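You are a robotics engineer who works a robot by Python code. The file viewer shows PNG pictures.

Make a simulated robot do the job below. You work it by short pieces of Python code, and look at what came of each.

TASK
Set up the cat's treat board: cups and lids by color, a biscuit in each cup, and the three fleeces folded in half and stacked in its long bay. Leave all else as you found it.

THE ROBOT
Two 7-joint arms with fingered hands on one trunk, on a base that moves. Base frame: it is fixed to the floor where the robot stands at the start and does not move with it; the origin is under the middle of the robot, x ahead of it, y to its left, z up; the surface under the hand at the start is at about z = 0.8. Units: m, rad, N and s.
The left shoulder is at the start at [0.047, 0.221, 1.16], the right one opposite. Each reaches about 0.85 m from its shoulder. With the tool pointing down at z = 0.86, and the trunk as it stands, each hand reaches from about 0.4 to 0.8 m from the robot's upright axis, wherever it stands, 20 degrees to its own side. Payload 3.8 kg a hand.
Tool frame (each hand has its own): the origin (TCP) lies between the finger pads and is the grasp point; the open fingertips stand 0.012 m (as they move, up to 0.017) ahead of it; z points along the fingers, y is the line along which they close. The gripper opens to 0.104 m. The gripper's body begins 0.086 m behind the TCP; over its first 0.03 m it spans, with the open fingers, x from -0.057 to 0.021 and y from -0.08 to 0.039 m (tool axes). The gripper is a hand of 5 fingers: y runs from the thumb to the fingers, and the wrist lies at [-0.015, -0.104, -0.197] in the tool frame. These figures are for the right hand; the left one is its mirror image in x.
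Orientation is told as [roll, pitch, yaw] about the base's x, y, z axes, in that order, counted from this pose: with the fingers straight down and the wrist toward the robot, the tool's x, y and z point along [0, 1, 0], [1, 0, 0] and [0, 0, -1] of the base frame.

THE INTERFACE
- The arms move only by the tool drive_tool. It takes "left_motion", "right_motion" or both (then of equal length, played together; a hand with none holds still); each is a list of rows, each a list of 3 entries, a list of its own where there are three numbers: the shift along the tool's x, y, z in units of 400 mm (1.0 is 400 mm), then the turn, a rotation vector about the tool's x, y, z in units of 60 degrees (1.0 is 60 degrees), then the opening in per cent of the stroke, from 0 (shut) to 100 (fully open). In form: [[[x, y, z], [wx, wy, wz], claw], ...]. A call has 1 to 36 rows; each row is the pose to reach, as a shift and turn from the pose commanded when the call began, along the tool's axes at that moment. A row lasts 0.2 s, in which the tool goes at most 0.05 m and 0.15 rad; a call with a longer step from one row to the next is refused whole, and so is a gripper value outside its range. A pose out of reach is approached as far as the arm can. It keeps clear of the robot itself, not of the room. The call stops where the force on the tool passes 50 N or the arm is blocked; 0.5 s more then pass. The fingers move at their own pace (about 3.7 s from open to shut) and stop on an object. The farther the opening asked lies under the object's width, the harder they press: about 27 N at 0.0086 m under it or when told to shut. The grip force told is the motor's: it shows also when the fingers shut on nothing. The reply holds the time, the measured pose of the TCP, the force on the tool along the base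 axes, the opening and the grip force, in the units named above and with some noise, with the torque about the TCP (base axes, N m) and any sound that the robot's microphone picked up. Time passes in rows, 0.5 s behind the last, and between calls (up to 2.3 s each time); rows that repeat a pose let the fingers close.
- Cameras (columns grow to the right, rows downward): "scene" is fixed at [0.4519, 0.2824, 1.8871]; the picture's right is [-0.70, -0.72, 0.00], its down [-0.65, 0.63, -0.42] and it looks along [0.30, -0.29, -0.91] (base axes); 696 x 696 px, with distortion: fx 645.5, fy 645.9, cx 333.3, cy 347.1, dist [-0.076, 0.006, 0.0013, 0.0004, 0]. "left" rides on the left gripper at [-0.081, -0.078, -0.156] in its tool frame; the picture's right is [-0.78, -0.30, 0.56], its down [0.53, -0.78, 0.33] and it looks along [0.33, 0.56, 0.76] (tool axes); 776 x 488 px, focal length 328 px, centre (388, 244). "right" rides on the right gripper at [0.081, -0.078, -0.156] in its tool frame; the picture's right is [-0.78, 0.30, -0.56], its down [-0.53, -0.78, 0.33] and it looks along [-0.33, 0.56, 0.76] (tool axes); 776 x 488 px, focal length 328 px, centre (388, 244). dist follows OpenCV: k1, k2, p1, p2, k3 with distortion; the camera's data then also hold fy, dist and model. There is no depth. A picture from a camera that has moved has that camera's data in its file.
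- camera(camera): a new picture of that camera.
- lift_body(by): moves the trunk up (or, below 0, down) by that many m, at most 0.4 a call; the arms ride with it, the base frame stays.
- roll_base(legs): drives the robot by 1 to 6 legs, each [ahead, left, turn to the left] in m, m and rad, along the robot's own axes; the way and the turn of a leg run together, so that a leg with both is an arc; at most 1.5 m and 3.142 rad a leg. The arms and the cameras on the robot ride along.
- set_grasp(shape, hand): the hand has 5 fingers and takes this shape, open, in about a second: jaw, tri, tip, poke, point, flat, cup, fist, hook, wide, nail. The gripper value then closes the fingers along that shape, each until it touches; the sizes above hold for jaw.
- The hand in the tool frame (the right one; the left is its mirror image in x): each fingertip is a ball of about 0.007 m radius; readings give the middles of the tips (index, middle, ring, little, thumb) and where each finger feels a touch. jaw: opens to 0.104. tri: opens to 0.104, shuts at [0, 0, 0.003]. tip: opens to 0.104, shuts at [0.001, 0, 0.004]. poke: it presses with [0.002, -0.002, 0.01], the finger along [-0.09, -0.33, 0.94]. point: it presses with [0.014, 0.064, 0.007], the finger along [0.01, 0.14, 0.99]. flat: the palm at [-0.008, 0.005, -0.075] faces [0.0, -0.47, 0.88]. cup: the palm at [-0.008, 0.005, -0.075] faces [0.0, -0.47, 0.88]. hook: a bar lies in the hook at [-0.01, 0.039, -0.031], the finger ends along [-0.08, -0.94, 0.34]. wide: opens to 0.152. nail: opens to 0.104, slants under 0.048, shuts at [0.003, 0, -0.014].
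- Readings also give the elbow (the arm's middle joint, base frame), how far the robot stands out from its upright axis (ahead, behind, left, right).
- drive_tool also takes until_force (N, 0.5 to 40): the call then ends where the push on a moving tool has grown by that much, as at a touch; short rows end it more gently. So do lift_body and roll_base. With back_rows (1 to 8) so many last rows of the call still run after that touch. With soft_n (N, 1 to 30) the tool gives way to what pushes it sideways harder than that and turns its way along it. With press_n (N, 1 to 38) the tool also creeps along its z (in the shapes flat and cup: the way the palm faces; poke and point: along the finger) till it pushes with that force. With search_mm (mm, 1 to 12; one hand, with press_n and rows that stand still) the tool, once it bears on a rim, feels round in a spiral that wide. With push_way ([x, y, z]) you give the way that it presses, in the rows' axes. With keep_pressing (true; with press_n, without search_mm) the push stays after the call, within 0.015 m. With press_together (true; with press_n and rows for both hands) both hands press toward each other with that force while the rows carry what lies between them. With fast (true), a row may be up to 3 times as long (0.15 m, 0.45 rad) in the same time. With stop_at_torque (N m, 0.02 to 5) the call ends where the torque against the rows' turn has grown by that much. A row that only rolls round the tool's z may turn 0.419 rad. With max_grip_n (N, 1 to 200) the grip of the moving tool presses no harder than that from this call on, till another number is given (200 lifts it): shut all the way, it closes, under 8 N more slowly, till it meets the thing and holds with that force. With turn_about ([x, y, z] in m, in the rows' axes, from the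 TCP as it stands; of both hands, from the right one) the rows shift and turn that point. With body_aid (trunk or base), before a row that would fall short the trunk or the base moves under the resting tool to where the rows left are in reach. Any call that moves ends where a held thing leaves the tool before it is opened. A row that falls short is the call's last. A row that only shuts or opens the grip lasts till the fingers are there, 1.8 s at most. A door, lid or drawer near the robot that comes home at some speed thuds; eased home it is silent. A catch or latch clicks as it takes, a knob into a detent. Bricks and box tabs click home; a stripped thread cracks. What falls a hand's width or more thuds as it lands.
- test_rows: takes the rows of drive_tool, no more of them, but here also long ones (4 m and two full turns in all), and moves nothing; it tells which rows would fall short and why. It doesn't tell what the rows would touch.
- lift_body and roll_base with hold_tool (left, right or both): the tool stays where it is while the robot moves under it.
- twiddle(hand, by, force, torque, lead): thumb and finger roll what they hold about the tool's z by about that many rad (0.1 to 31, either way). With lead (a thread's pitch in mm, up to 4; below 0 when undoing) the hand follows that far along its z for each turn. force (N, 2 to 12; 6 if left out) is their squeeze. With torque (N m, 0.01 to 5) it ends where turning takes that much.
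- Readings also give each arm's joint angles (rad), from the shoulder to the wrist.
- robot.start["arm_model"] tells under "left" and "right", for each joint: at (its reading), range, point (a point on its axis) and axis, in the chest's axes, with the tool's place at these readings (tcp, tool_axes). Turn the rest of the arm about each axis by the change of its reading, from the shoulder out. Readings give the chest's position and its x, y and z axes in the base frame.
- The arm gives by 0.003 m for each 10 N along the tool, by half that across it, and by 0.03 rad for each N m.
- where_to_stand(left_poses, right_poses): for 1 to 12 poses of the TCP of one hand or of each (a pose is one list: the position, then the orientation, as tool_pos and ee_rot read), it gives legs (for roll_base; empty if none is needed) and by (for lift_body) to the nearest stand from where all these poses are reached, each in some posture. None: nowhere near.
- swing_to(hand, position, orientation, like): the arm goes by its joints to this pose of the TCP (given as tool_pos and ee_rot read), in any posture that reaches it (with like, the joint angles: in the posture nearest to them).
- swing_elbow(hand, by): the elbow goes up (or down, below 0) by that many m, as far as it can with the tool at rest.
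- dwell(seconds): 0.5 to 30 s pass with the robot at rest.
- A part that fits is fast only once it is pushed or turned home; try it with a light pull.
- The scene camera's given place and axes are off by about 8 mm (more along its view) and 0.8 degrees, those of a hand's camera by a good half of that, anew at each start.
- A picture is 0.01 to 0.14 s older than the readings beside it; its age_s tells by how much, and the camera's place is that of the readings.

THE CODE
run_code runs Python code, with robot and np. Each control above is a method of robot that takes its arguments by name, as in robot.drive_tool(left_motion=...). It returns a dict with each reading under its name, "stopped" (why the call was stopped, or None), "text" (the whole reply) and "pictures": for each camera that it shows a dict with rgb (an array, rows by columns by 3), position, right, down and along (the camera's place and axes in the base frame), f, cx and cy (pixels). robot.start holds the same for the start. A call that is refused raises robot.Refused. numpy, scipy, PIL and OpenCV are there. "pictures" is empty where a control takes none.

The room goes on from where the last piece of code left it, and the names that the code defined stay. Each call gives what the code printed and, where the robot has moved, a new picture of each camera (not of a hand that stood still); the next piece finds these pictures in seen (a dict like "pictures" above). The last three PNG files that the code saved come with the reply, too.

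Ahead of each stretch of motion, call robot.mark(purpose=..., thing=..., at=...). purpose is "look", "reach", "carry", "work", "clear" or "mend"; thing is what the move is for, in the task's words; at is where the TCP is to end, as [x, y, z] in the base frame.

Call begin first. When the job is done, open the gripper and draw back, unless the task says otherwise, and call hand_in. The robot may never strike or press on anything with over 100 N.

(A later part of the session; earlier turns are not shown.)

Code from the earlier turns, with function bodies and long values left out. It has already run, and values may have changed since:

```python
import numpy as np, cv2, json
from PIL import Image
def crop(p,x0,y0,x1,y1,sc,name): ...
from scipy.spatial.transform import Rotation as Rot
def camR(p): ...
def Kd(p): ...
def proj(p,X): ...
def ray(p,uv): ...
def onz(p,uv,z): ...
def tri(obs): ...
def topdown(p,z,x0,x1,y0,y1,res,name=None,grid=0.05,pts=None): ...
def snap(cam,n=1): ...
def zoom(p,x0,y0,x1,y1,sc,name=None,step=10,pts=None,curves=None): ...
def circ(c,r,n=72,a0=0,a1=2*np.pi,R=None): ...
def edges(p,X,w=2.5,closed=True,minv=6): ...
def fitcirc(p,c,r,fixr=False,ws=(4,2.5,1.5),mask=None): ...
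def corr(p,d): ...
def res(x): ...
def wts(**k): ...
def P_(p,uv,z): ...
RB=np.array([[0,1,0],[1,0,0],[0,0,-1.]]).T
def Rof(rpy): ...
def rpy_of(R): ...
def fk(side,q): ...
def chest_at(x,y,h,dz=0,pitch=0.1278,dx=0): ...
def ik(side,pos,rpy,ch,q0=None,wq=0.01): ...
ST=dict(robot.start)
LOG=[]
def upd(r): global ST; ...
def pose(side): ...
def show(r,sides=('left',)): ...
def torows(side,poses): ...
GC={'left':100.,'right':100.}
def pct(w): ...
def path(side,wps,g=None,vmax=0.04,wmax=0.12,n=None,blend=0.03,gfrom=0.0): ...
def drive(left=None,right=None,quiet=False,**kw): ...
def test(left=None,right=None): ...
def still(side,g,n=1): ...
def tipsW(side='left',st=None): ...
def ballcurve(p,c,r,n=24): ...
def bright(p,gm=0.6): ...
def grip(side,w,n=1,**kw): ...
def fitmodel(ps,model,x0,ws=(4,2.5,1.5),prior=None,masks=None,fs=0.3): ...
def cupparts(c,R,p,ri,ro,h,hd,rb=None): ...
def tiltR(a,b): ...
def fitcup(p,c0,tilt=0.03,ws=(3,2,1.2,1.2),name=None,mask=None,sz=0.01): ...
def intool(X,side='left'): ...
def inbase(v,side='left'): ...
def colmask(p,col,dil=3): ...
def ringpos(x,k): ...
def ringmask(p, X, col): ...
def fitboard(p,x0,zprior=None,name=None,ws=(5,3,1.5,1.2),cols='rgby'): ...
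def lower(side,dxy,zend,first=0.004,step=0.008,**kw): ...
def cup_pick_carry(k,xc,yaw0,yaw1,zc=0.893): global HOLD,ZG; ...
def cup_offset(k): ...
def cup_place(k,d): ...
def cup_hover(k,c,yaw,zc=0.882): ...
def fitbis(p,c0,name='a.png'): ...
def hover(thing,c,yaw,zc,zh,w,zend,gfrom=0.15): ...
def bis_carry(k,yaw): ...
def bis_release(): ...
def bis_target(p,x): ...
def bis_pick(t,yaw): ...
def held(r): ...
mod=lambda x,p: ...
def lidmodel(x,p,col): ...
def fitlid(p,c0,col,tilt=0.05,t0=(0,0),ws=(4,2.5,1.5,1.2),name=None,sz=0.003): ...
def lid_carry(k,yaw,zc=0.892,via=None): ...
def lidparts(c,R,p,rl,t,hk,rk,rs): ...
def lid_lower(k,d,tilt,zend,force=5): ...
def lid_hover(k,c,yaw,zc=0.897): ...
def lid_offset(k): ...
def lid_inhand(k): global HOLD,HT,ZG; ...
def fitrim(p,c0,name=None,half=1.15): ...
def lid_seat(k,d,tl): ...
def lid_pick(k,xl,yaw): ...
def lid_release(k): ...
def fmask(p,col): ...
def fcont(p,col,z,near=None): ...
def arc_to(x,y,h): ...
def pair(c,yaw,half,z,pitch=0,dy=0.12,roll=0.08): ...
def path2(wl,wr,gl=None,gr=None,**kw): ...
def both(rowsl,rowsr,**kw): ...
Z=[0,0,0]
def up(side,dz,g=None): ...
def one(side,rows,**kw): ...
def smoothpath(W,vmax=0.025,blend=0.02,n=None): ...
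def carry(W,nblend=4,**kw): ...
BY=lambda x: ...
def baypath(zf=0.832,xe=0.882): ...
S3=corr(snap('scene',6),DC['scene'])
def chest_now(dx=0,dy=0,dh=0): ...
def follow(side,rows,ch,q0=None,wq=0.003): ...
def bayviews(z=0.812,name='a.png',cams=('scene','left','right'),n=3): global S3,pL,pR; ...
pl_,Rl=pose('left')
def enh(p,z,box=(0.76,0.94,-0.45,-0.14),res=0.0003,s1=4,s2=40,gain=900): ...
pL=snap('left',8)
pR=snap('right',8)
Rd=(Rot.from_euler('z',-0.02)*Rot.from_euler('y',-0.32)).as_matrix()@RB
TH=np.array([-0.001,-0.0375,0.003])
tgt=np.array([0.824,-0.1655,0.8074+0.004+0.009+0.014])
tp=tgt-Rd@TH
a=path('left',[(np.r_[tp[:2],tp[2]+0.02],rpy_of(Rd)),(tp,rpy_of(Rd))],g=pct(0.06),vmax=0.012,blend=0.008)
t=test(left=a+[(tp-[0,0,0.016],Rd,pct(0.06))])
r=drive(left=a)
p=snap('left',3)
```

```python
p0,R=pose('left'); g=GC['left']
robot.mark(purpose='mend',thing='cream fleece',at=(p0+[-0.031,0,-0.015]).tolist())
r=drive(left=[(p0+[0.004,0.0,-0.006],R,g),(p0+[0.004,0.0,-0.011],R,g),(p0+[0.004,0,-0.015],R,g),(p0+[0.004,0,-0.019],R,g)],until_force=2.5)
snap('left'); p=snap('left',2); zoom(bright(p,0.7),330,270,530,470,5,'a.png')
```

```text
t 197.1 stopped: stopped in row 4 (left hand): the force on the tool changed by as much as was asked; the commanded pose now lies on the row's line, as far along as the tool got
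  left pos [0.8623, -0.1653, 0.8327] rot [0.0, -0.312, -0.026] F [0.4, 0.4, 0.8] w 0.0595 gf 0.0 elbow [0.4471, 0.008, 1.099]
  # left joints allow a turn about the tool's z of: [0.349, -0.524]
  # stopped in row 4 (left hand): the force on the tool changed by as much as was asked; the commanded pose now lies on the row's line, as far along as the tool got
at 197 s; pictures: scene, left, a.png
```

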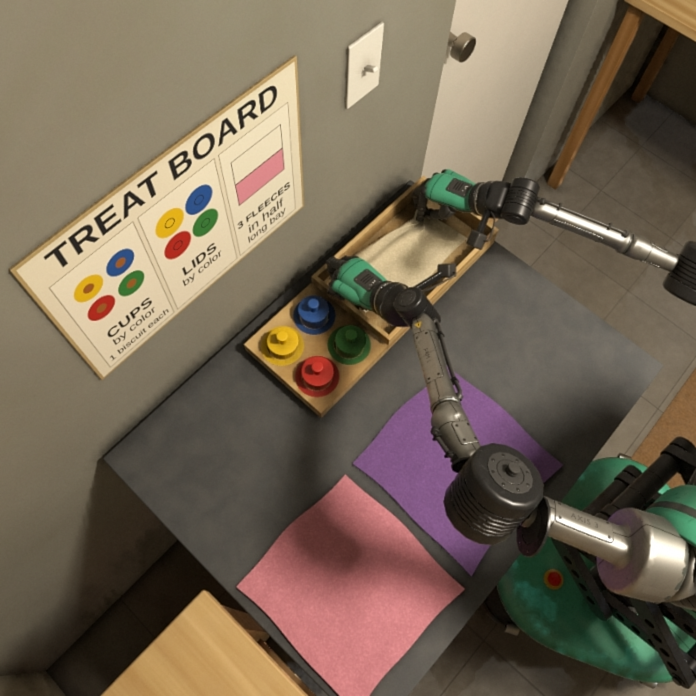

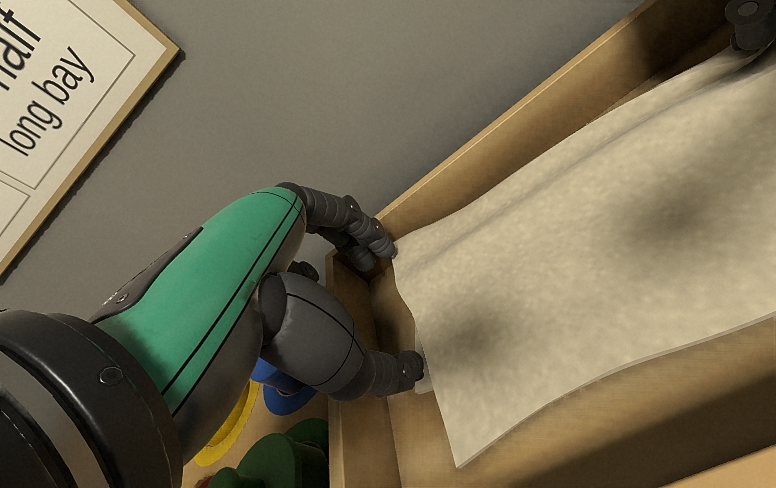

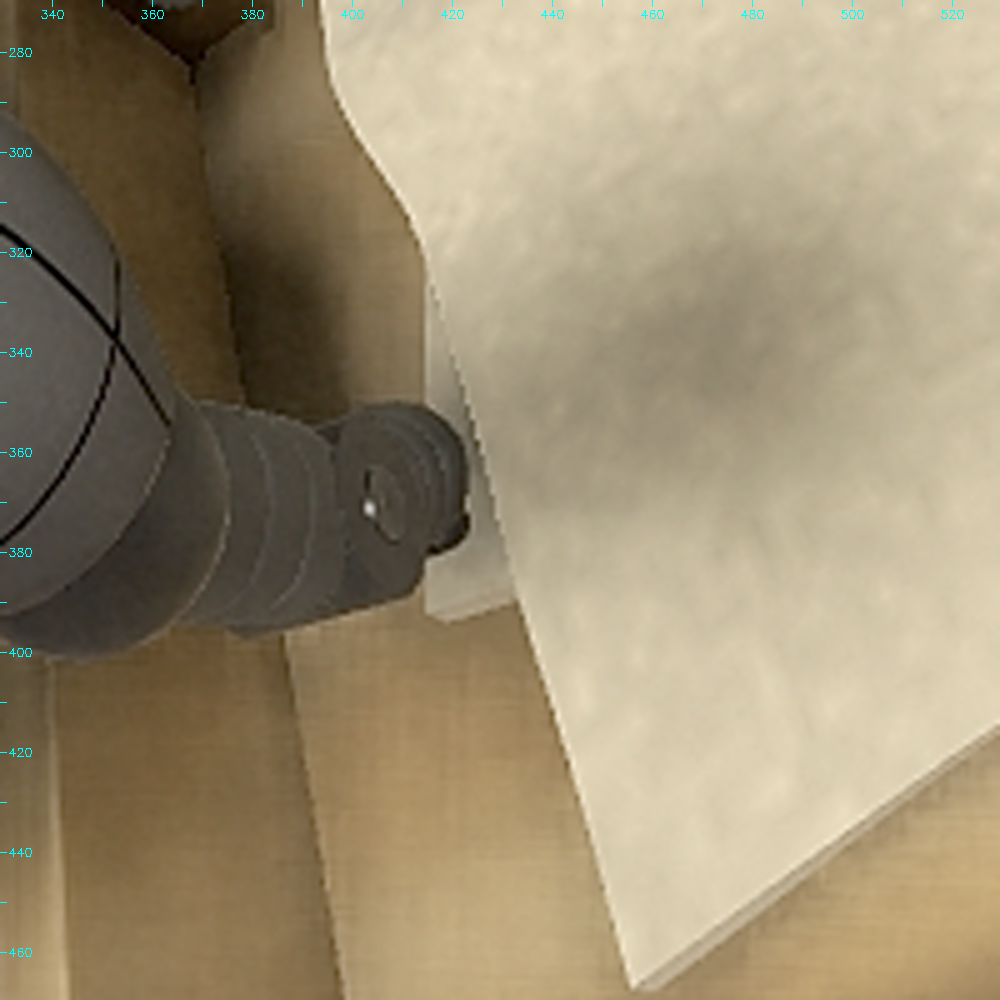

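```python
print(pose('left')[0], rpy_of(pose('left')[1]))
print(pose('right')[0], rpy_of(pose('right')[1]))
print(GC)
bayviews(0.815,'a.png',['scene','left','right'])
```

```text
[ 0.8623 -0.1653  0.8327] [ 0.    -0.312 -0.026]
[ 0.8843 -0.3862  0.836 ] [-0.011 -0.334  0.211]
{'left': 57.6923076923077, 'right': 0.0}
at 197 s; pictures: a.png
```

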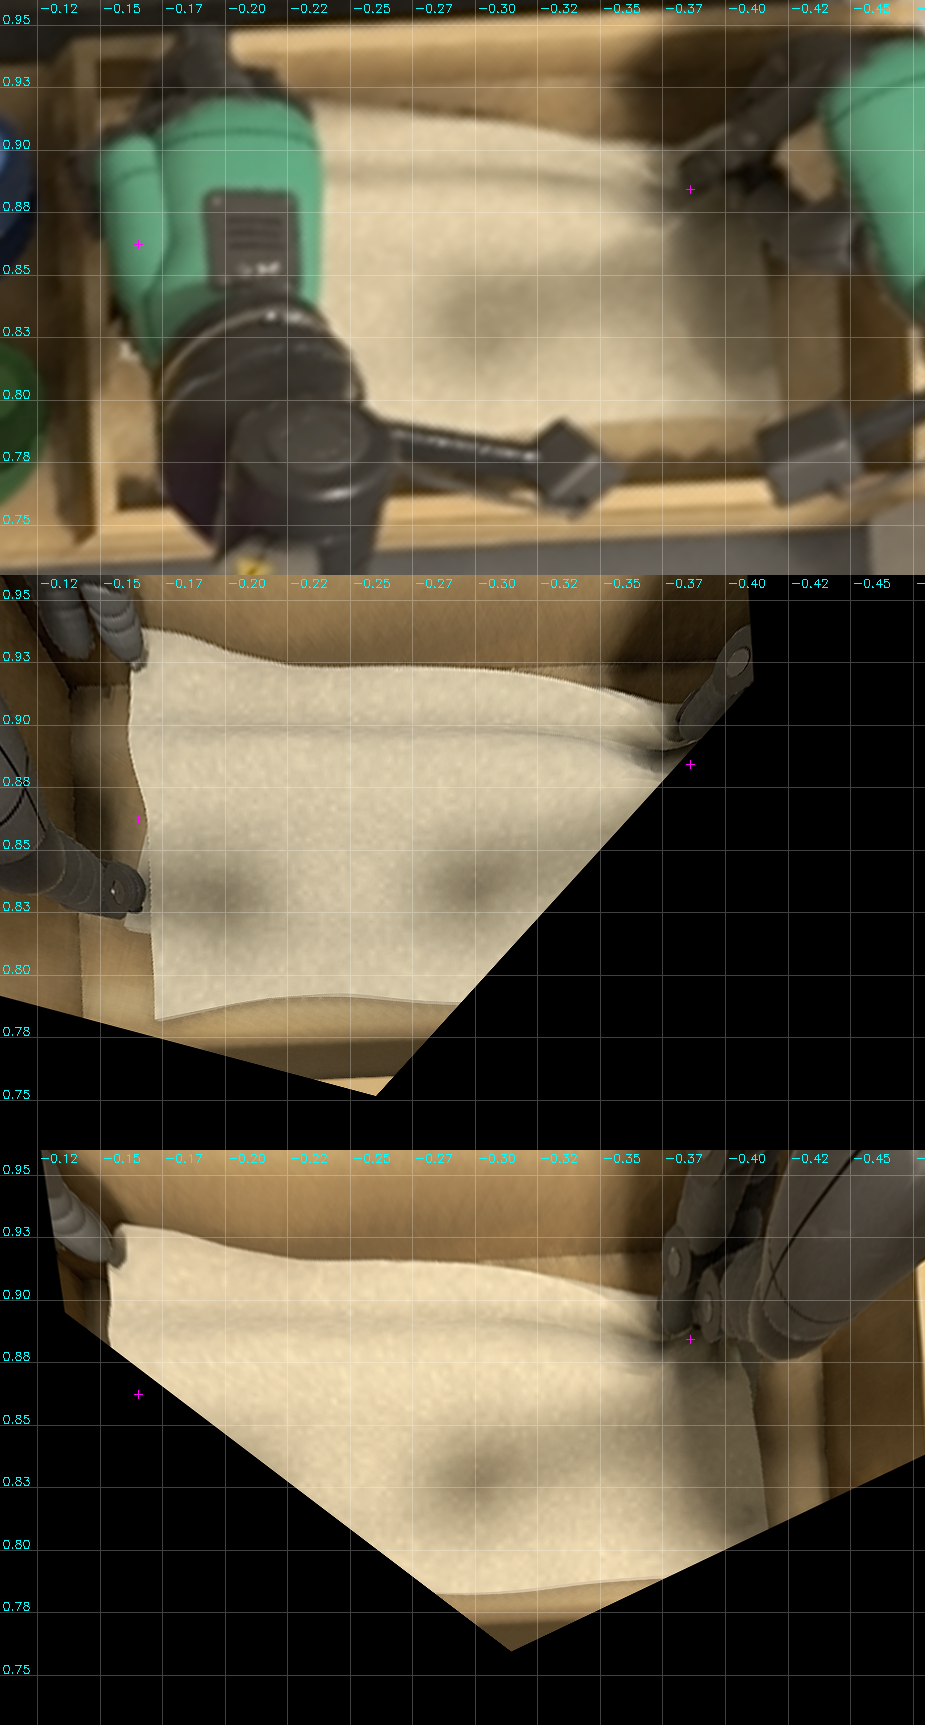

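```python
Image.fromarray(bright(pL,0.8)['rgb']).resize((1552,976),Image.LANCZOS).save('l.png')
Image.fromarray(bright(pR,0.8)['rgb']).resize((1552,976),Image.LANCZOS).save('r.png')
Image.fromarray(S3['rgb']).resize((1392,1392),Image.LANCZOS).save('s.png')
print(tipsW('left')); print(ST['text'])
```

```text
[[ 0.8978 -0.1753  0.8402]
 [ 0.8992 -0.1584  0.8398]
 [ 0.8388 -0.1401  0.8838]
 [ 0.8368 -0.1279  0.8892]
 [ 0.8279 -0.1646  0.818 ]]
t: 197.1
left_tool_pos: [0.8623, -0.1653, 0.8327]
left_ee_rot: [0.0, -0.312, -0.026]
left_force: [0.4, 0.4, 0.8]
left_moment: [-0.01, 0.0, -0.03]
left_gripper_width: 0.0595
left_finger_force: 0.0
left_shape: tri
left_fingertips: [[-0.0091, 0.0363, 0.0038], [0.0079, 0.0371, 0.0045], [0.0246, -0.0073, -0.056], [0.0367, -0.0078, -0.0619], [-0.0002, -0.0372, 0.0034]]
left_joint angles: [-1.021, 2.492, 0.939, 1.351, 0.888, -0.602, 1.326]
left_elbow: [0.4471, 0.008, 1.099]
right_tool_pos: [0.8843, -0.3862, 0.836]
right_ee_rot: [-0.011, -0.334, 0.211]
right_force: [-0.7, 0.6, 1.0]
right_moment: [-0.07, 0.03, -0.07]
right_gripper_width: 0.0
right_finger_force: 27.2
right_shape: tri
right_fingertips: [[0.0092, -0.0007, 0.003], [-0.0094, 0.0012, -0.0007], [-0.0244, -0.0043, -0.0658], [-0.0367, -0.006, -0.071], [0.0003, -0.0009, 0.0003]]
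right_joint angles: [1.468, 0.016, -0.902, 0.759, 0.522, -0.771, 0.38]
right_elbow: [0.4301, -0.573, 0.9579]
left joints allow a turn about the tool's z of: [0.349, -0.524]
trunk travel left (down, up): [-0.137, 0.319]
robot x, y, heading: [0.0849, -0.3378, -0.094]
stands out: [0.84, 0.35, 0.47, 0.35]
chest position: [0.1269, -0.3305, 1.0584]
chest axes: [[0.9621, -0.0913, -0.2571], [0.0916, 0.9957, -0.011], [0.257, -0.013, 0.9663]]
stopped in row 4 (left hand): the force on the tool changed by as much as was asked; the commanded pose now lies on the row's line, as far along as the tool got
at 197 s; pictures: l.png, r.png, s.png
```

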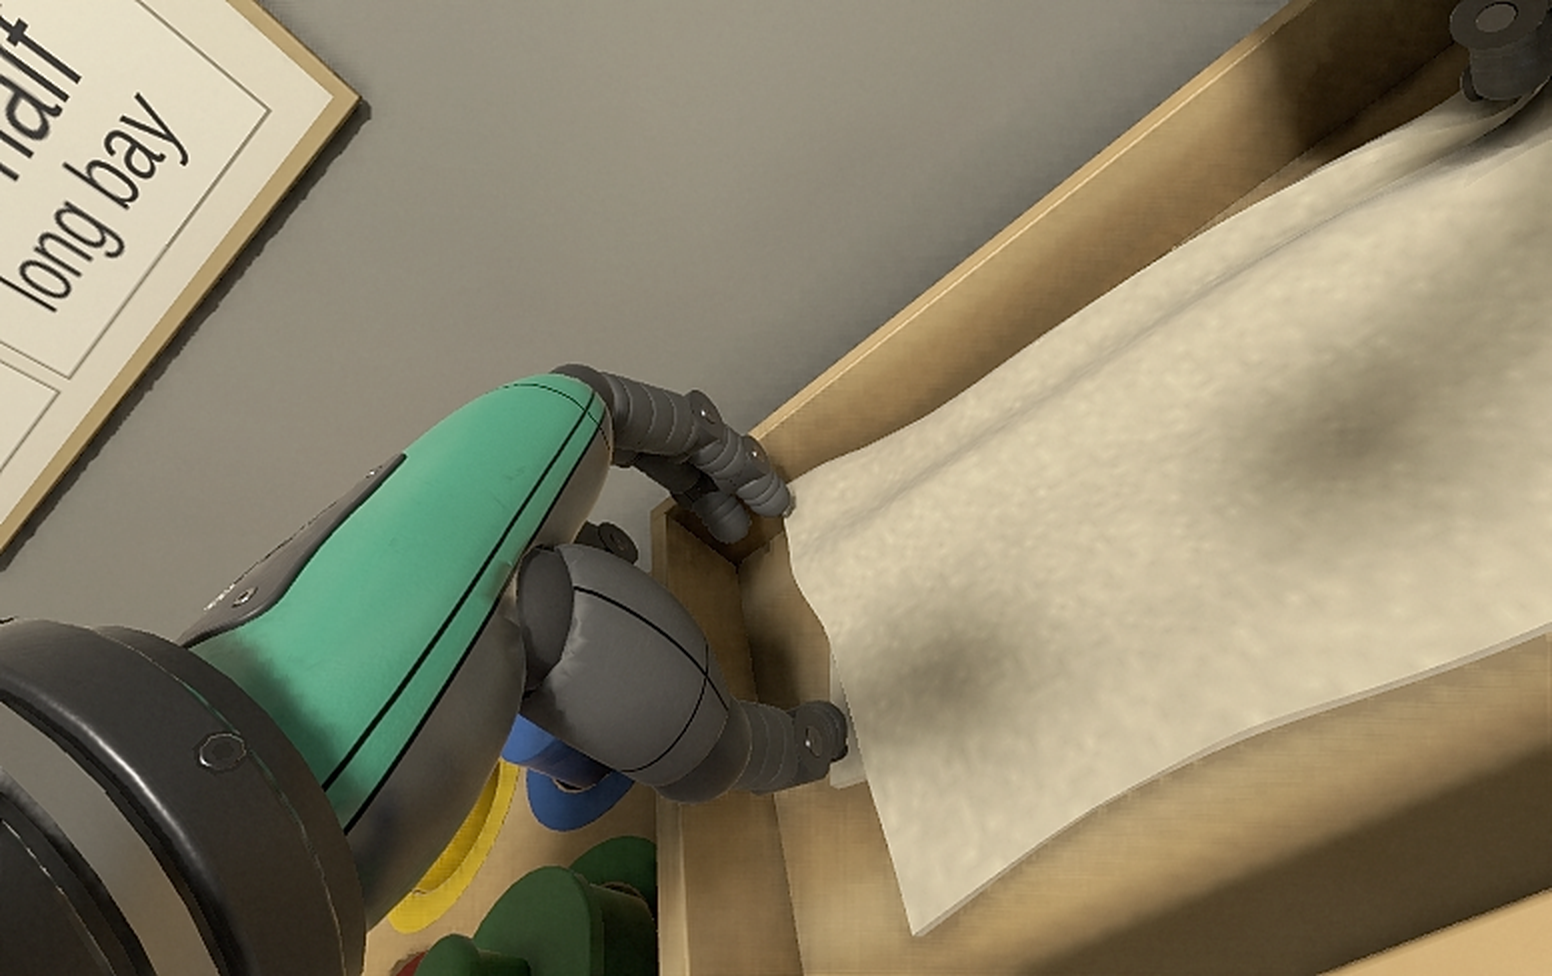

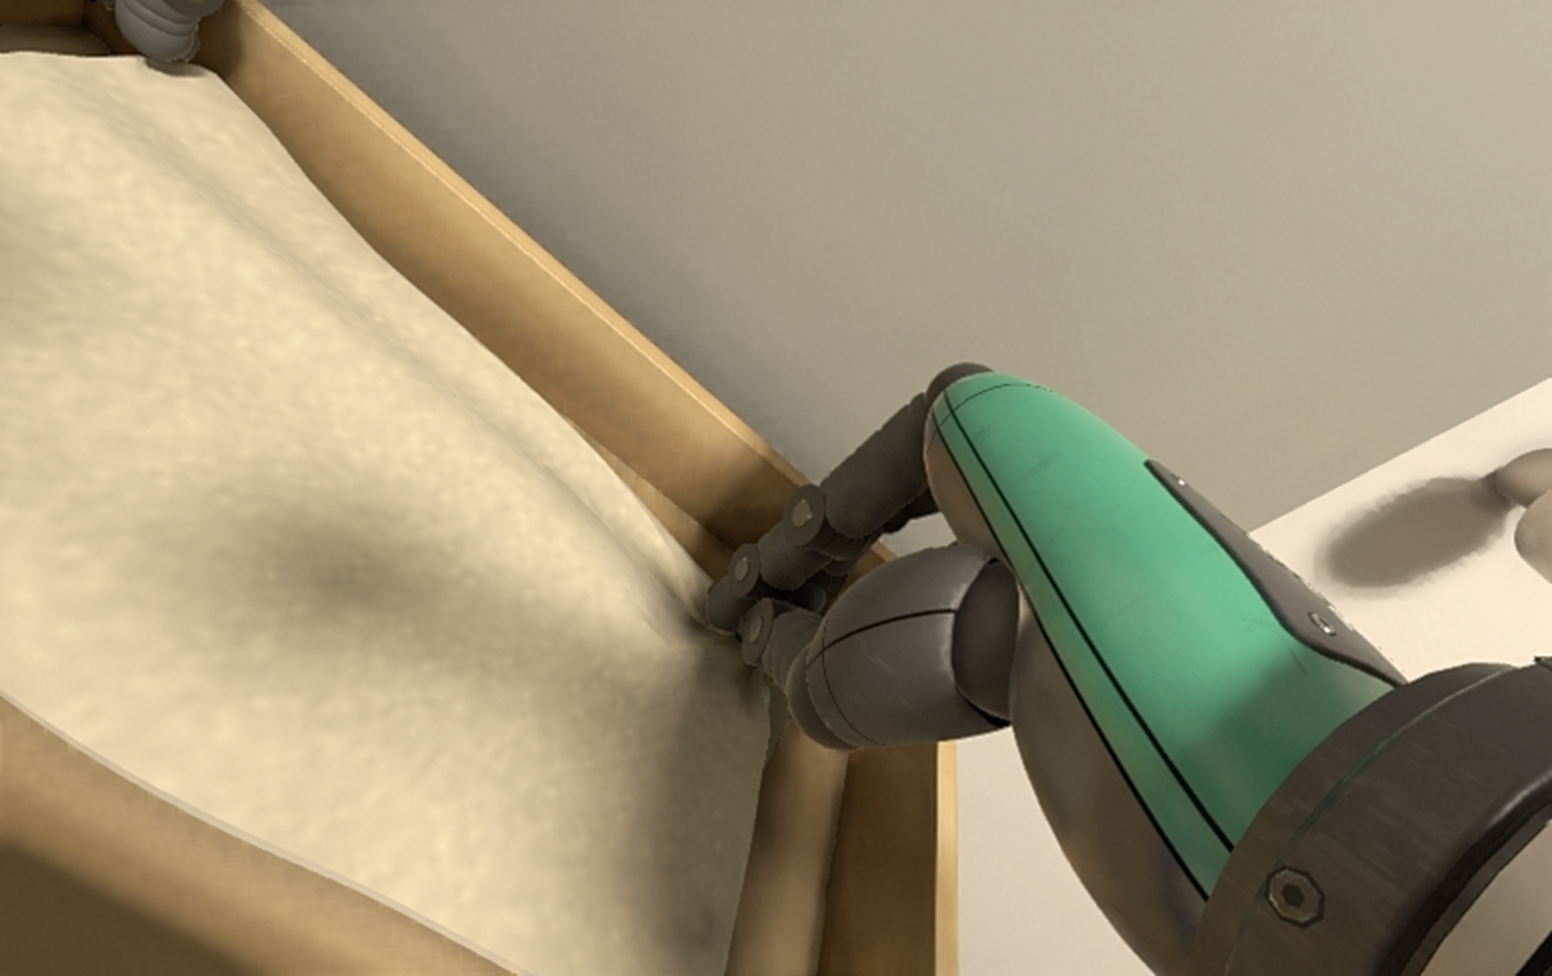

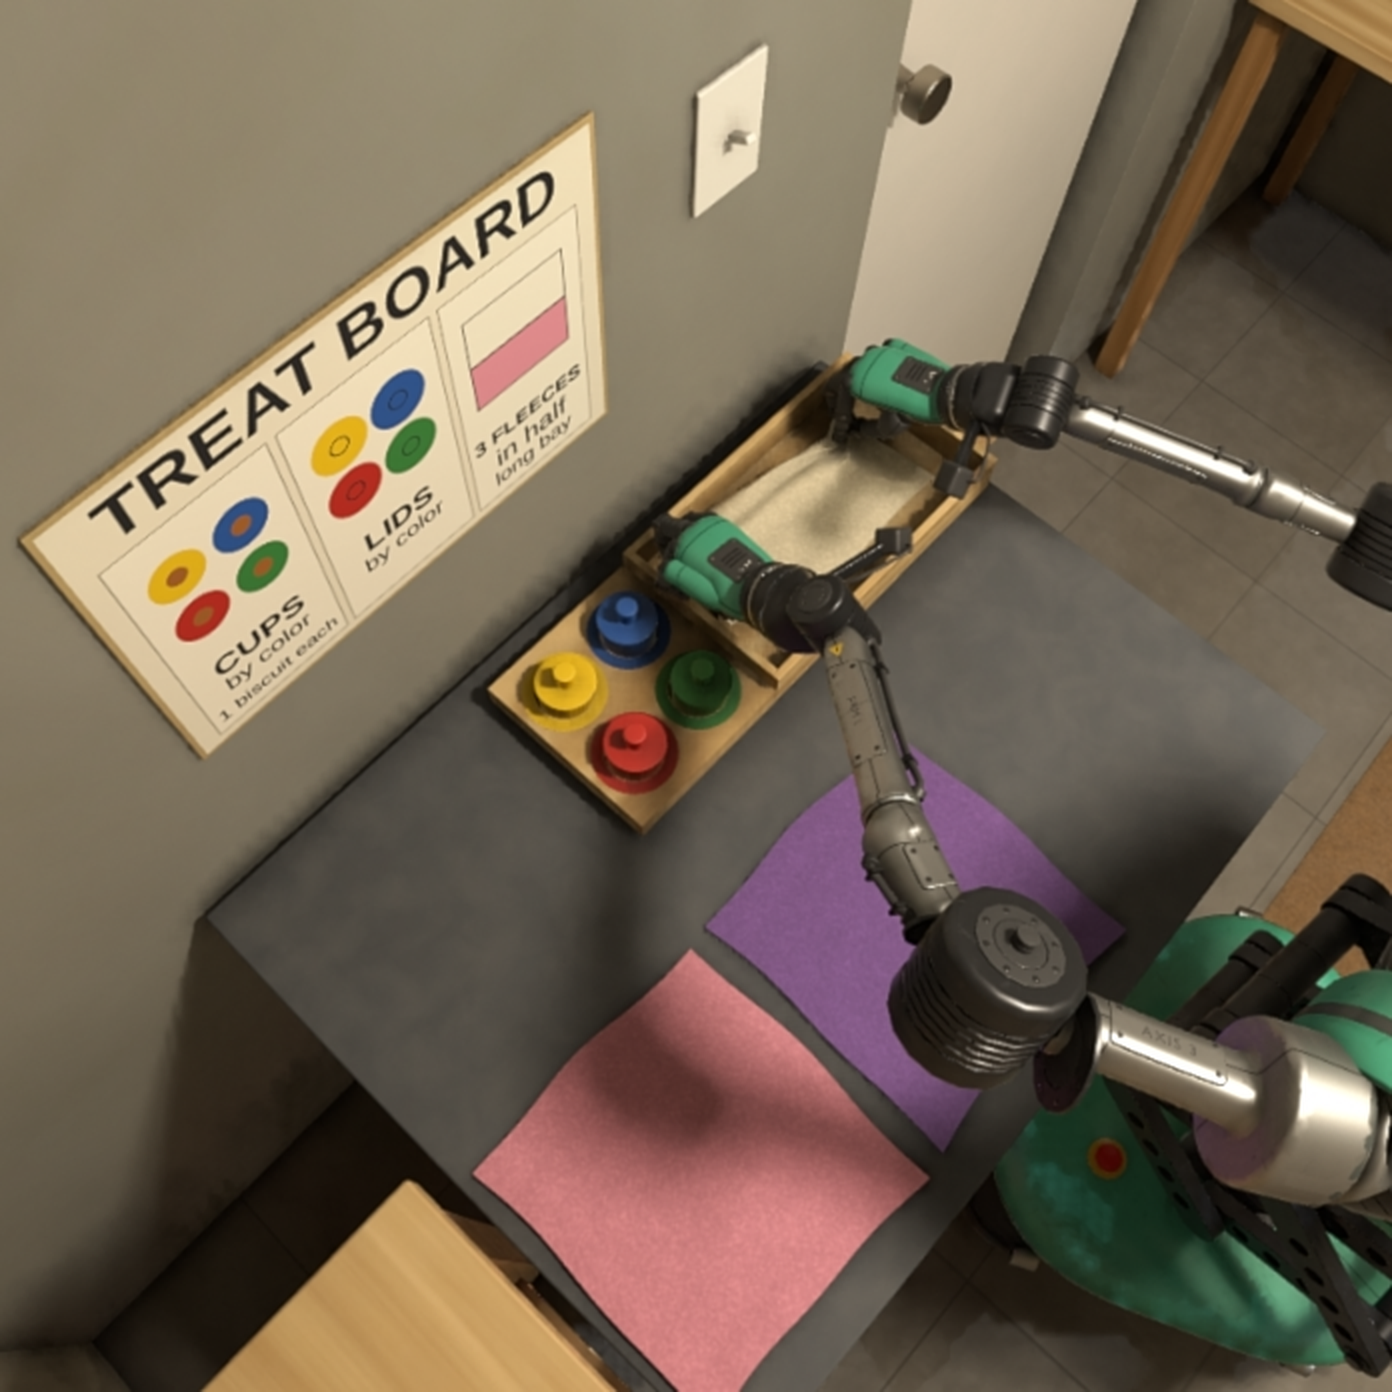

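```python
p,R=pose('left')
d=np.array([-0.033,-0.001,0])
robot.mark(purpose='work',thing='cream fleece: bring the bottom corner level with the top corner',at=list(p+d))
down=(R.T@np.array([0,0,-1.0])).tolist()
fr=[0,0,0.08,0.22,0.4,0.6,0.78,0.92,1.0]
rows=[[list((R.T@(d*f))/0.4),Z,GC['left']] for f in fr]
r=one('left',rows,press_n=4,push_way=down)
print(tipsW('left'))
snap('left',1)
bayviews(0.815,'a.png',['left','right'])
```

```text
t 199.4 stopped: None
  left pos [0.8299, -0.1672, 0.8321] rot [-0.002, -0.312, -0.026] F [2.4, -0.4, 5.8] w 0.0602 gf 0.0 elbow [0.4331, 0.0299, 1.103]
  # left joints allow a turn about the tool's z of: [0.349, -0.698]
[[ 0.8654 -0.1772  0.8396]
 [ 0.8668 -0.1603  0.8392]
 [ 0.8064 -0.1419  0.8831]
 [ 0.8045 -0.1297  0.8885]
 [ 0.7955 -0.1665  0.8174]]
at 199 s; pictures: scene, left, a.png
```

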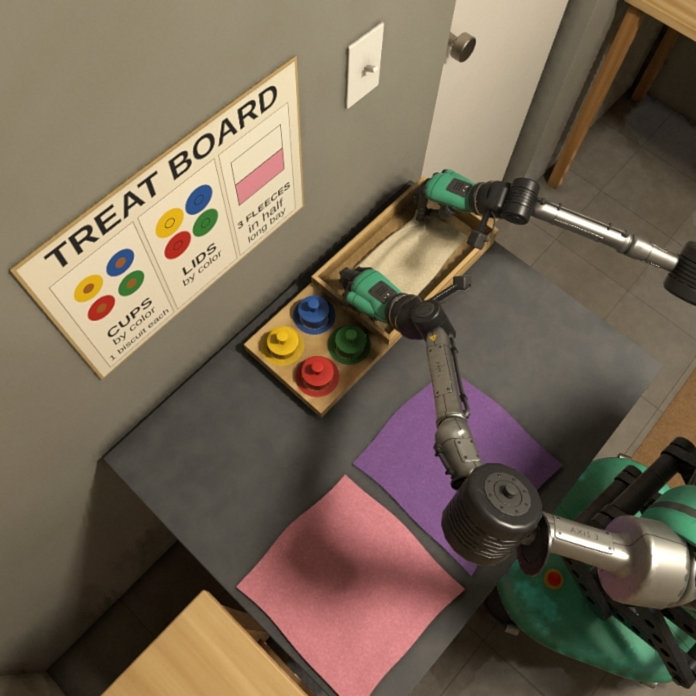

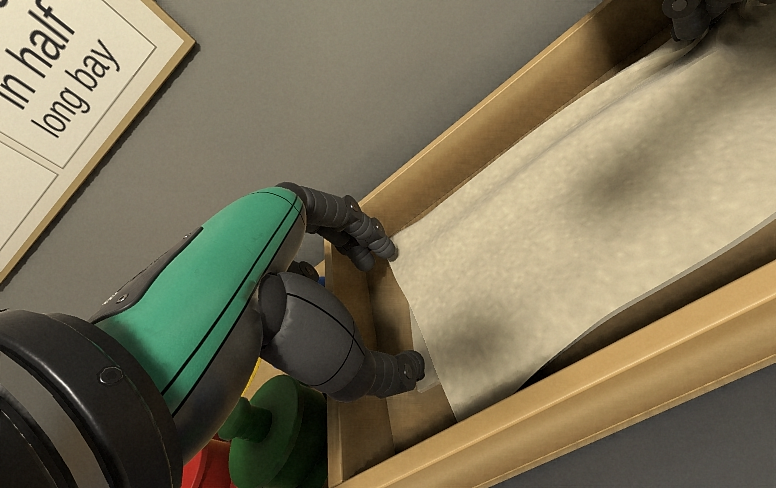

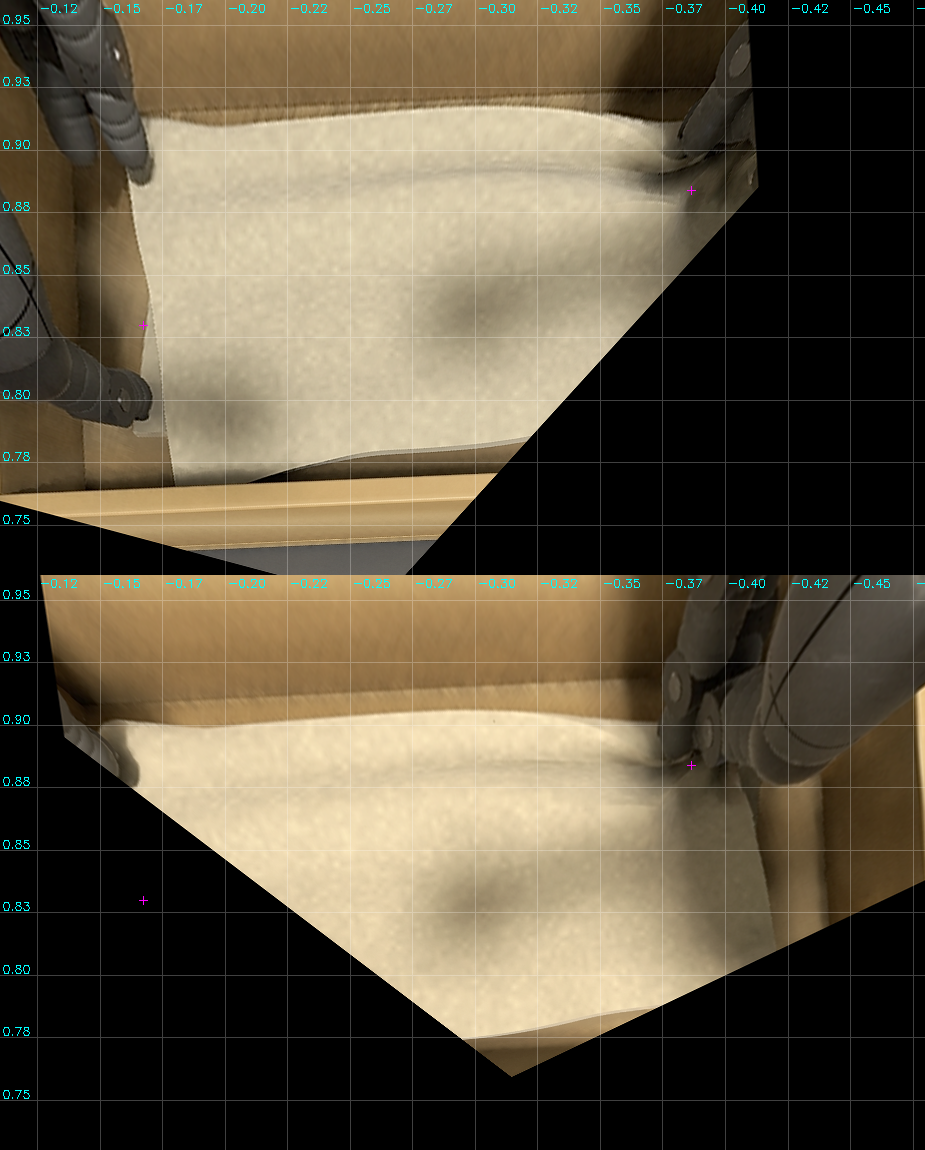

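```python
T=[(l['left_gripper_width'],l['left_fingertips']) for l in LOG if l.get('left_shape')=='tri' and 'left_fingertips' in l]
seenw=set()
for w,f in sorted(T,key=lambda t:t[0]):
    k=round(w,3)
    if k in seenw: continue
    seenw.add(k); print(w,f[0],f[1],f[4])
```

```text
0.0038 [-0.0069, -0.0042, 0.0018] [0.0101, 0.0169, 0.0019] [0.0023, 0.0032, -0.0024]
0.0059 [-0.009, 0.0087, 0.0055] [0.0089, 0.0076, 0.0043] [0.0005, -0.0143, 0.0031]
0.0066 [-0.0089, 0.008, 0.0043] [0.0077, 0.0086, 0.004] [0.0011, -0.0152, 0.0029]
0.0077 [-0.0077, 0.0123, 0.0036] [0.0089, 0.0089, 0.004] [-0.0011, -0.0131, 0.0031]
0.0105 [-0.0087, 0.0118, 0.0042] [0.0091, 0.0107, 0.0037] [0.0013, -0.0176, 0.0032]
0.0123 [-0.0088, 0.0142, 0.0036] [0.0085, 0.0094, 0.003] [0.0004, -0.0155, 0.003]
0.0126 [-0.0087, 0.0124, 0.0043] [0.0089, 0.0119, 0.0043] [0.0009, -0.0156, 0.0027]
0.0136 [-0.0092, 0.0113, 0.0039] [0.0085, 0.0103, 0.0039] [-0.0008, -0.019, 0.0023]
0.0182 [-0.009, 0.0165, 0.0039] [0.0092, 0.0146, 0.0042] [0.0007, -0.017, 0.003]
0.0245 [-0.0088, 0.0176, 0.0047] [0.0086, 0.0204, 0.0044] [-0.0002, -0.0202, 0.0031]
0.0262 [-0.0093, 0.0207, 0.0043] [0.0079, 0.0201, 0.0039] [-0.0007, -0.0234, 0.0031]
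0.0325 [-0.0087, 0.0241, 0.0045] [0.0084, 0.0246, 0.0037] [0.0004, -0.0246, 0.0028]
0.0336 [-0.0091, 0.0235, 0.0039] [0.0076, 0.0238, 0.0039] [-0.0002, -0.025, 0.0037]
0.035 [-0.0079, 0.0253, 0.0041] [0.0091, 0.0245, 0.0041] [-0.0003, -0.0249, 0.0026]
0.0357 [-0.0094, 0.0254, 0.0051] [0.0089, 0.0251, 0.0037] [-0.0004, -0.0268, 0.0031]
0.0367 [-0.0087, 0.0265, 0.0042] [0.0075, 0.0255, 0.0041] [0.0003, -0.0269, 0.0042]
0.0381 [-0.0082, 0.0257, 0.0047] [0.0089, 0.0255, 0.0045] [0.0, -0.0271, 0.0031]
0.0388 [-0.0092, 0.026, 0.0037] [0.0091, 0.0261, 0.0043] [-0.0008, -0.027, 0.0027]
0.0395 [-0.0088, 0.025, 0.0038] [0.0079, 0.0231, 0.0034] [0.0002, -0.0343, 0.0028]
0.0406 [-0.0088, 0.025, 0.0038] [0.0087, 0.0227, 0.0045] [0.0002, -0.0343, 0.0028]
0.0451 [-0.0092, 0.0297, 0.0039] [0.0081, 0.0299, 0.0035] [0.0004, -0.0313, 0.0027]
0.0465 [-0.0078, 0.0302, 0.0033] [0.0084, 0.0303, 0.004] [0.0004, -0.0313, 0.0027]
0.0476 [-0.0087, 0.0319, 0.0041] [0.0074, 0.0319, 0.0036] [0.0, -0.033, 0.0035]
0.0595 [-0.0091, 0.0363, 0.0038] [0.0079, 0.0371, 0.0045] [-0.0002, -0.0372, 0.0034]
0.0602 [-0.0091, 0.0363, 0.0038] [0.0079, 0.0371, 0.0045] [0.0001, -0.0379, 0.003]
0.0679 [-0.0087, 0.0398, 0.004] [0.0089, 0.0395, 0.0047] [0.0, -0.0406, 0.0032]
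0.0689 [-0.0081, 0.0406, 0.0049] [0.0089, 0.0409, 0.0036] [0.0004, -0.0425, 0.0033]
0.07 [-0.0081, 0.0406, 0.0049] [0.0084, 0.0431, 0.0038] [0.0004, -0.0425, 0.0033]
0.0711 [-0.0086, 0.0421, 0.0037] [0.0074, 0.0422, 0.0032] [-0.0001, -0.0428, 0.003]
0.0717 [-0.0088, 0.0412, 0.0045] [0.009, 0.0443, 0.0036] [0.0003, -0.0421, 0.0029]
0.1018 [-0.0094, 0.0578, 0.0027] [0.009, 0.0589, 0.0042] [0.0002, -0.0604, 0.0026]
at 199 s; pictures: none, as the robot has not moved
```

```python
p,R=pose('left')
def thumb_t(w): return np.array([0,-(w/2+0.0075),0.003])
def index_t(w): return np.array([-0.0087,w/2+0.0068,0.0041])
TH=p+R@thumb_t(0.06); print(TH)
def about_thumb(w,pitch,yaw,TH=TH):
    R_=Rof([0,pitch,yaw]); return (TH-R_@thumb_t(w),R_,pct(w))
ws=[0.055,0.05,0.045,0.04,0.035,0.035,0.035]; ps=[-0.305,-0.285,-0.25,-0.21,-0.165,-0.125,-0.104]; ys=[-0.04,-0.075,-0.12,-0.16,-0.19,-0.2,-0.2]
A=[about_thumb(*a) for a in zip(ws,ps,ys)]
ws2=[0.04,0.045,0.05,0.055,0.06,0.065,0.07]
B=[about_thumb(w,-np.arcsin(0.0051/(w+0.0143)),-0.2+0.1*(w-0.035)/0.035) for w in ws2]
for a,w in zip(A+B,ws+ws2): print(a[0].round(4),(a[0]+a[1]@index_t(w)).round(4))
print(test(left=A+B))
```

```text
[ 0.7951 -0.1663  0.8177]
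[ 0.8276 -0.1676  0.8311] [ 0.8612 -0.1777  0.8375]
[ 0.8254 -0.1686  0.8298] [ 0.8563 -0.1796  0.8348]
[ 0.8233 -0.1697  0.8281] [ 0.8514 -0.1819  0.8313]
[ 0.8211 -0.1705  0.8264] [ 0.8464 -0.1834  0.828 ]
[ 0.8189 -0.1709  0.8248] [ 0.8414 -0.1841  0.8247]
[ 0.8191 -0.1712  0.8238] [ 0.8415 -0.1846  0.8228]
[ 0.8192 -0.1712  0.8233] [ 0.8416 -0.1846  0.8218]
[ 0.8218 -0.1713  0.8233] [ 0.8468 -0.1849  0.8217]
[ 0.8243 -0.1714  0.8233] [ 0.852  -0.185   0.8217]
[ 0.8269 -0.1713  0.8233] [ 0.8572 -0.1849  0.8217]
[ 0.8295 -0.1712  0.8233] [ 0.8624 -0.1848  0.8217]
[ 0.832  -0.1711  0.8233] [ 0.8676 -0.1844  0.8217]
[ 0.8346 -0.1708  0.8233] [ 0.8728 -0.184   0.8217]
[ 0.8372 -0.1705  0.8233] [ 0.8781 -0.1834  0.8217]
every row is in reach
left fingertips at the last pose, as now bent (base frame): [[0.873, -0.182, 0.818], [0.875, -0.165, 0.819], [0.829, -0.144, 0.876], [0.829, -0.133, 0.882], [0.801, -0.166, 0.815]]
at 199 s; pictures: scene
```

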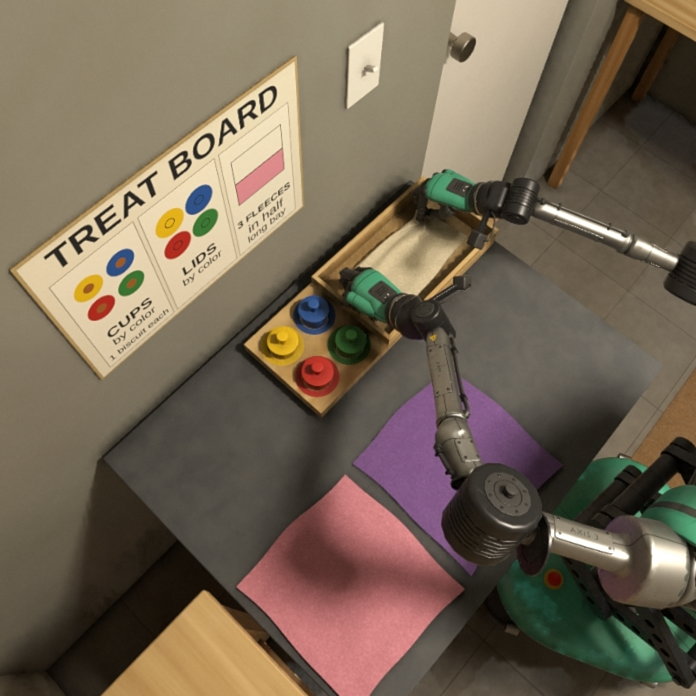

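```python
robot.mark(purpose='work',thing='cream fleece: hold the bottom corner and stroke the top layer even',at=list(B[-1][0]))
r=drive(left=A)
print(tipsW('left')); print([l for l in r['text'].split('\n') if 'touch' in l or 'moment' in l])
snap('left',1)
bayviews(0.815,'a.png',['left','right'])
```

```text
t 201.3 stopped: None
  left pos [0.8199, -0.1705, 0.822] rot [0.003, -0.113, -0.199] F [0.4, -0.1, 2.8] w 0.0213 gf 2.9 elbow [0.4381, 0.016, 1.116]
  # left joints allow a turn about the tool's z of: [0.175, -0.698]
[[ 0.8354 -0.1816  0.8211]
 [ 0.8377 -0.1649  0.8209]
 [ 0.8117 -0.143   0.8819]
 [ 0.8117 -0.1323  0.8888]
 [ 0.8085 -0.1691  0.8193]]
['left_moment: [-0.03, -0.05, 0.0]', 'right_moment: [-0.07, 0.02, -0.08]']
at 201 s; pictures: scene, left, a.png
```

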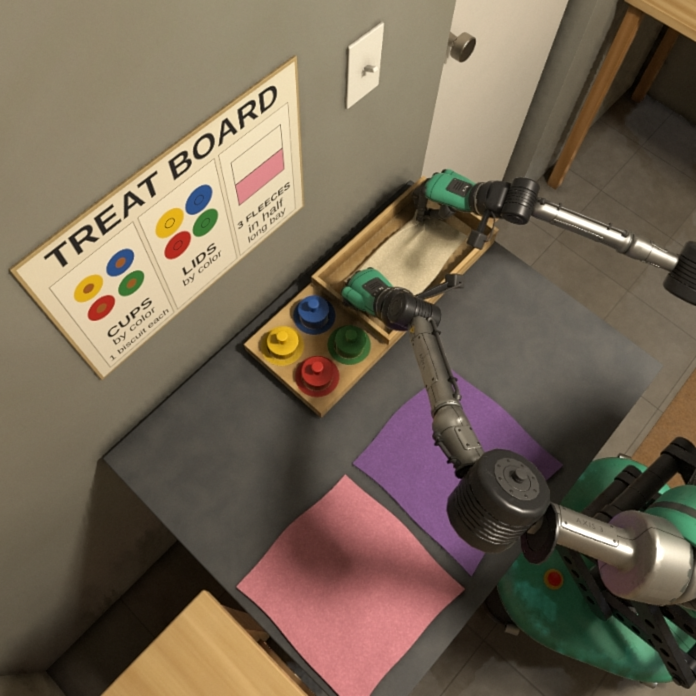

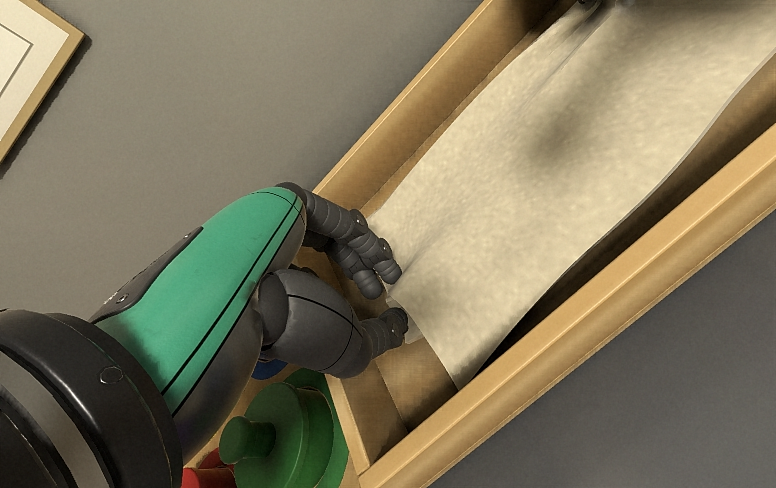

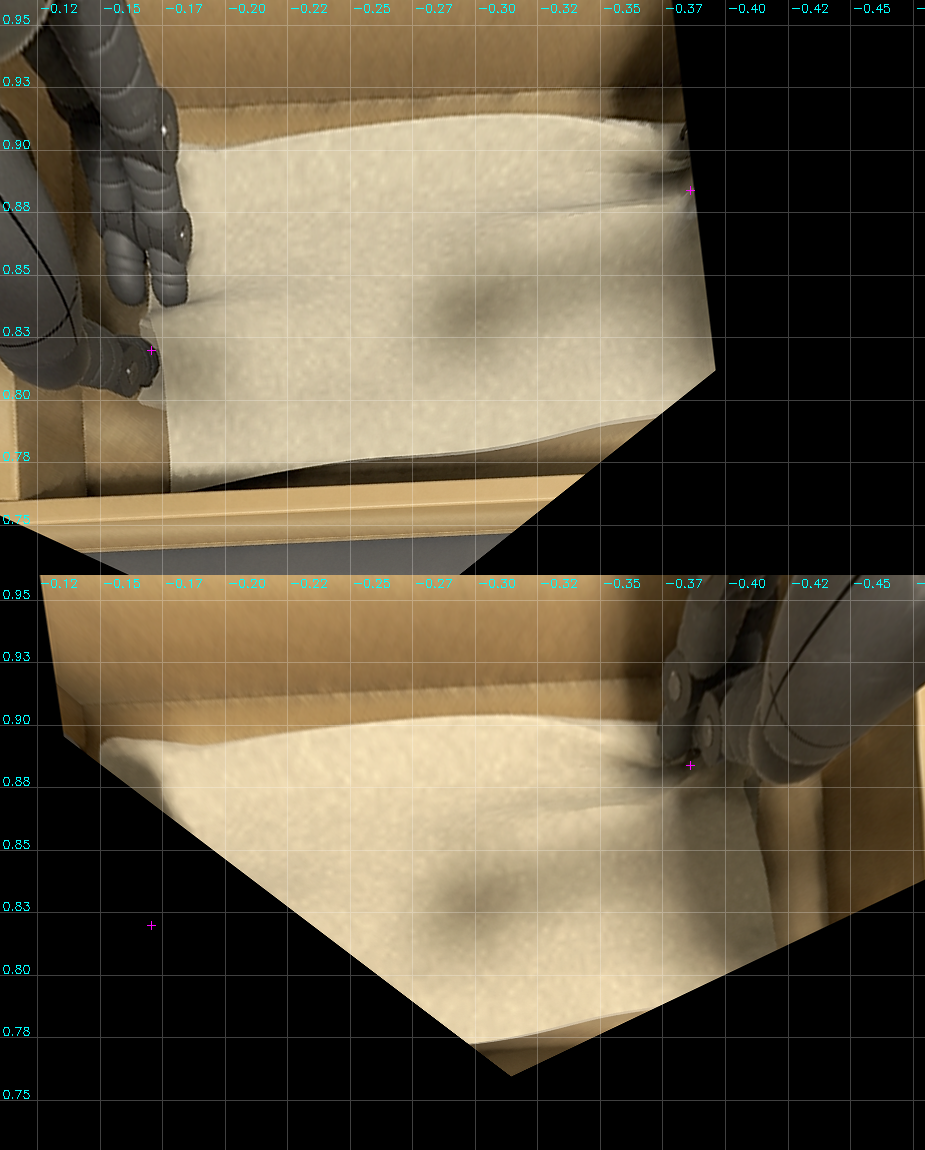

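```python
p,R=pose('left')
ws=[0.04,0.04,0.043,0.047,0.051,0.056,0.056]; wa=[0.02,0.026,0.032,0.038,0.044,0.05,0.056]
rows=[]
for i,(w,a) in enumerate(zip(ws,wa)):
    f=(i+1)/len(ws)
    rows.append((p+np.array([0.006*f,0.0005*f,-0.0013*min(1,3*f)]),Rof([0.003,-np.arcsin(0.0040/(a+0.0143)),-0.199+0.08*f]),pct(0.056)))
r=drive(left=rows)
print(tipsW('left')); print([l for l in r['text'].split('\n') if 'touch' in l or 'moment' in l])
snap('left',1)
bayviews(0.815,'a.png',['left','right'])
```

```text
t 203.3 stopped: None
  left pos [0.8259, -0.1708, 0.8223] rot [0.002, -0.057, -0.118] F [1.9, -0.8, 4.6] w 0.0399 gf 2.8 elbow [0.447, 0.0001, 1.1161]
  # left joints allow a turn about the tool's z of: [0.873, -0.524]
[[ 0.8559 -0.1832  0.82  ]
 [ 0.8498 -0.1646  0.8208]
 [ 0.8189 -0.1449  0.8825]
 [ 0.8184 -0.1334  0.8881]
 [ 0.8055 -0.1683  0.8184]]
['left_moment: [-0.1, -0.21, -0.01]', 'right_moment: [-0.05, 0.05, -0.08]']
at 203 s; pictures: scene, left, a.png
```

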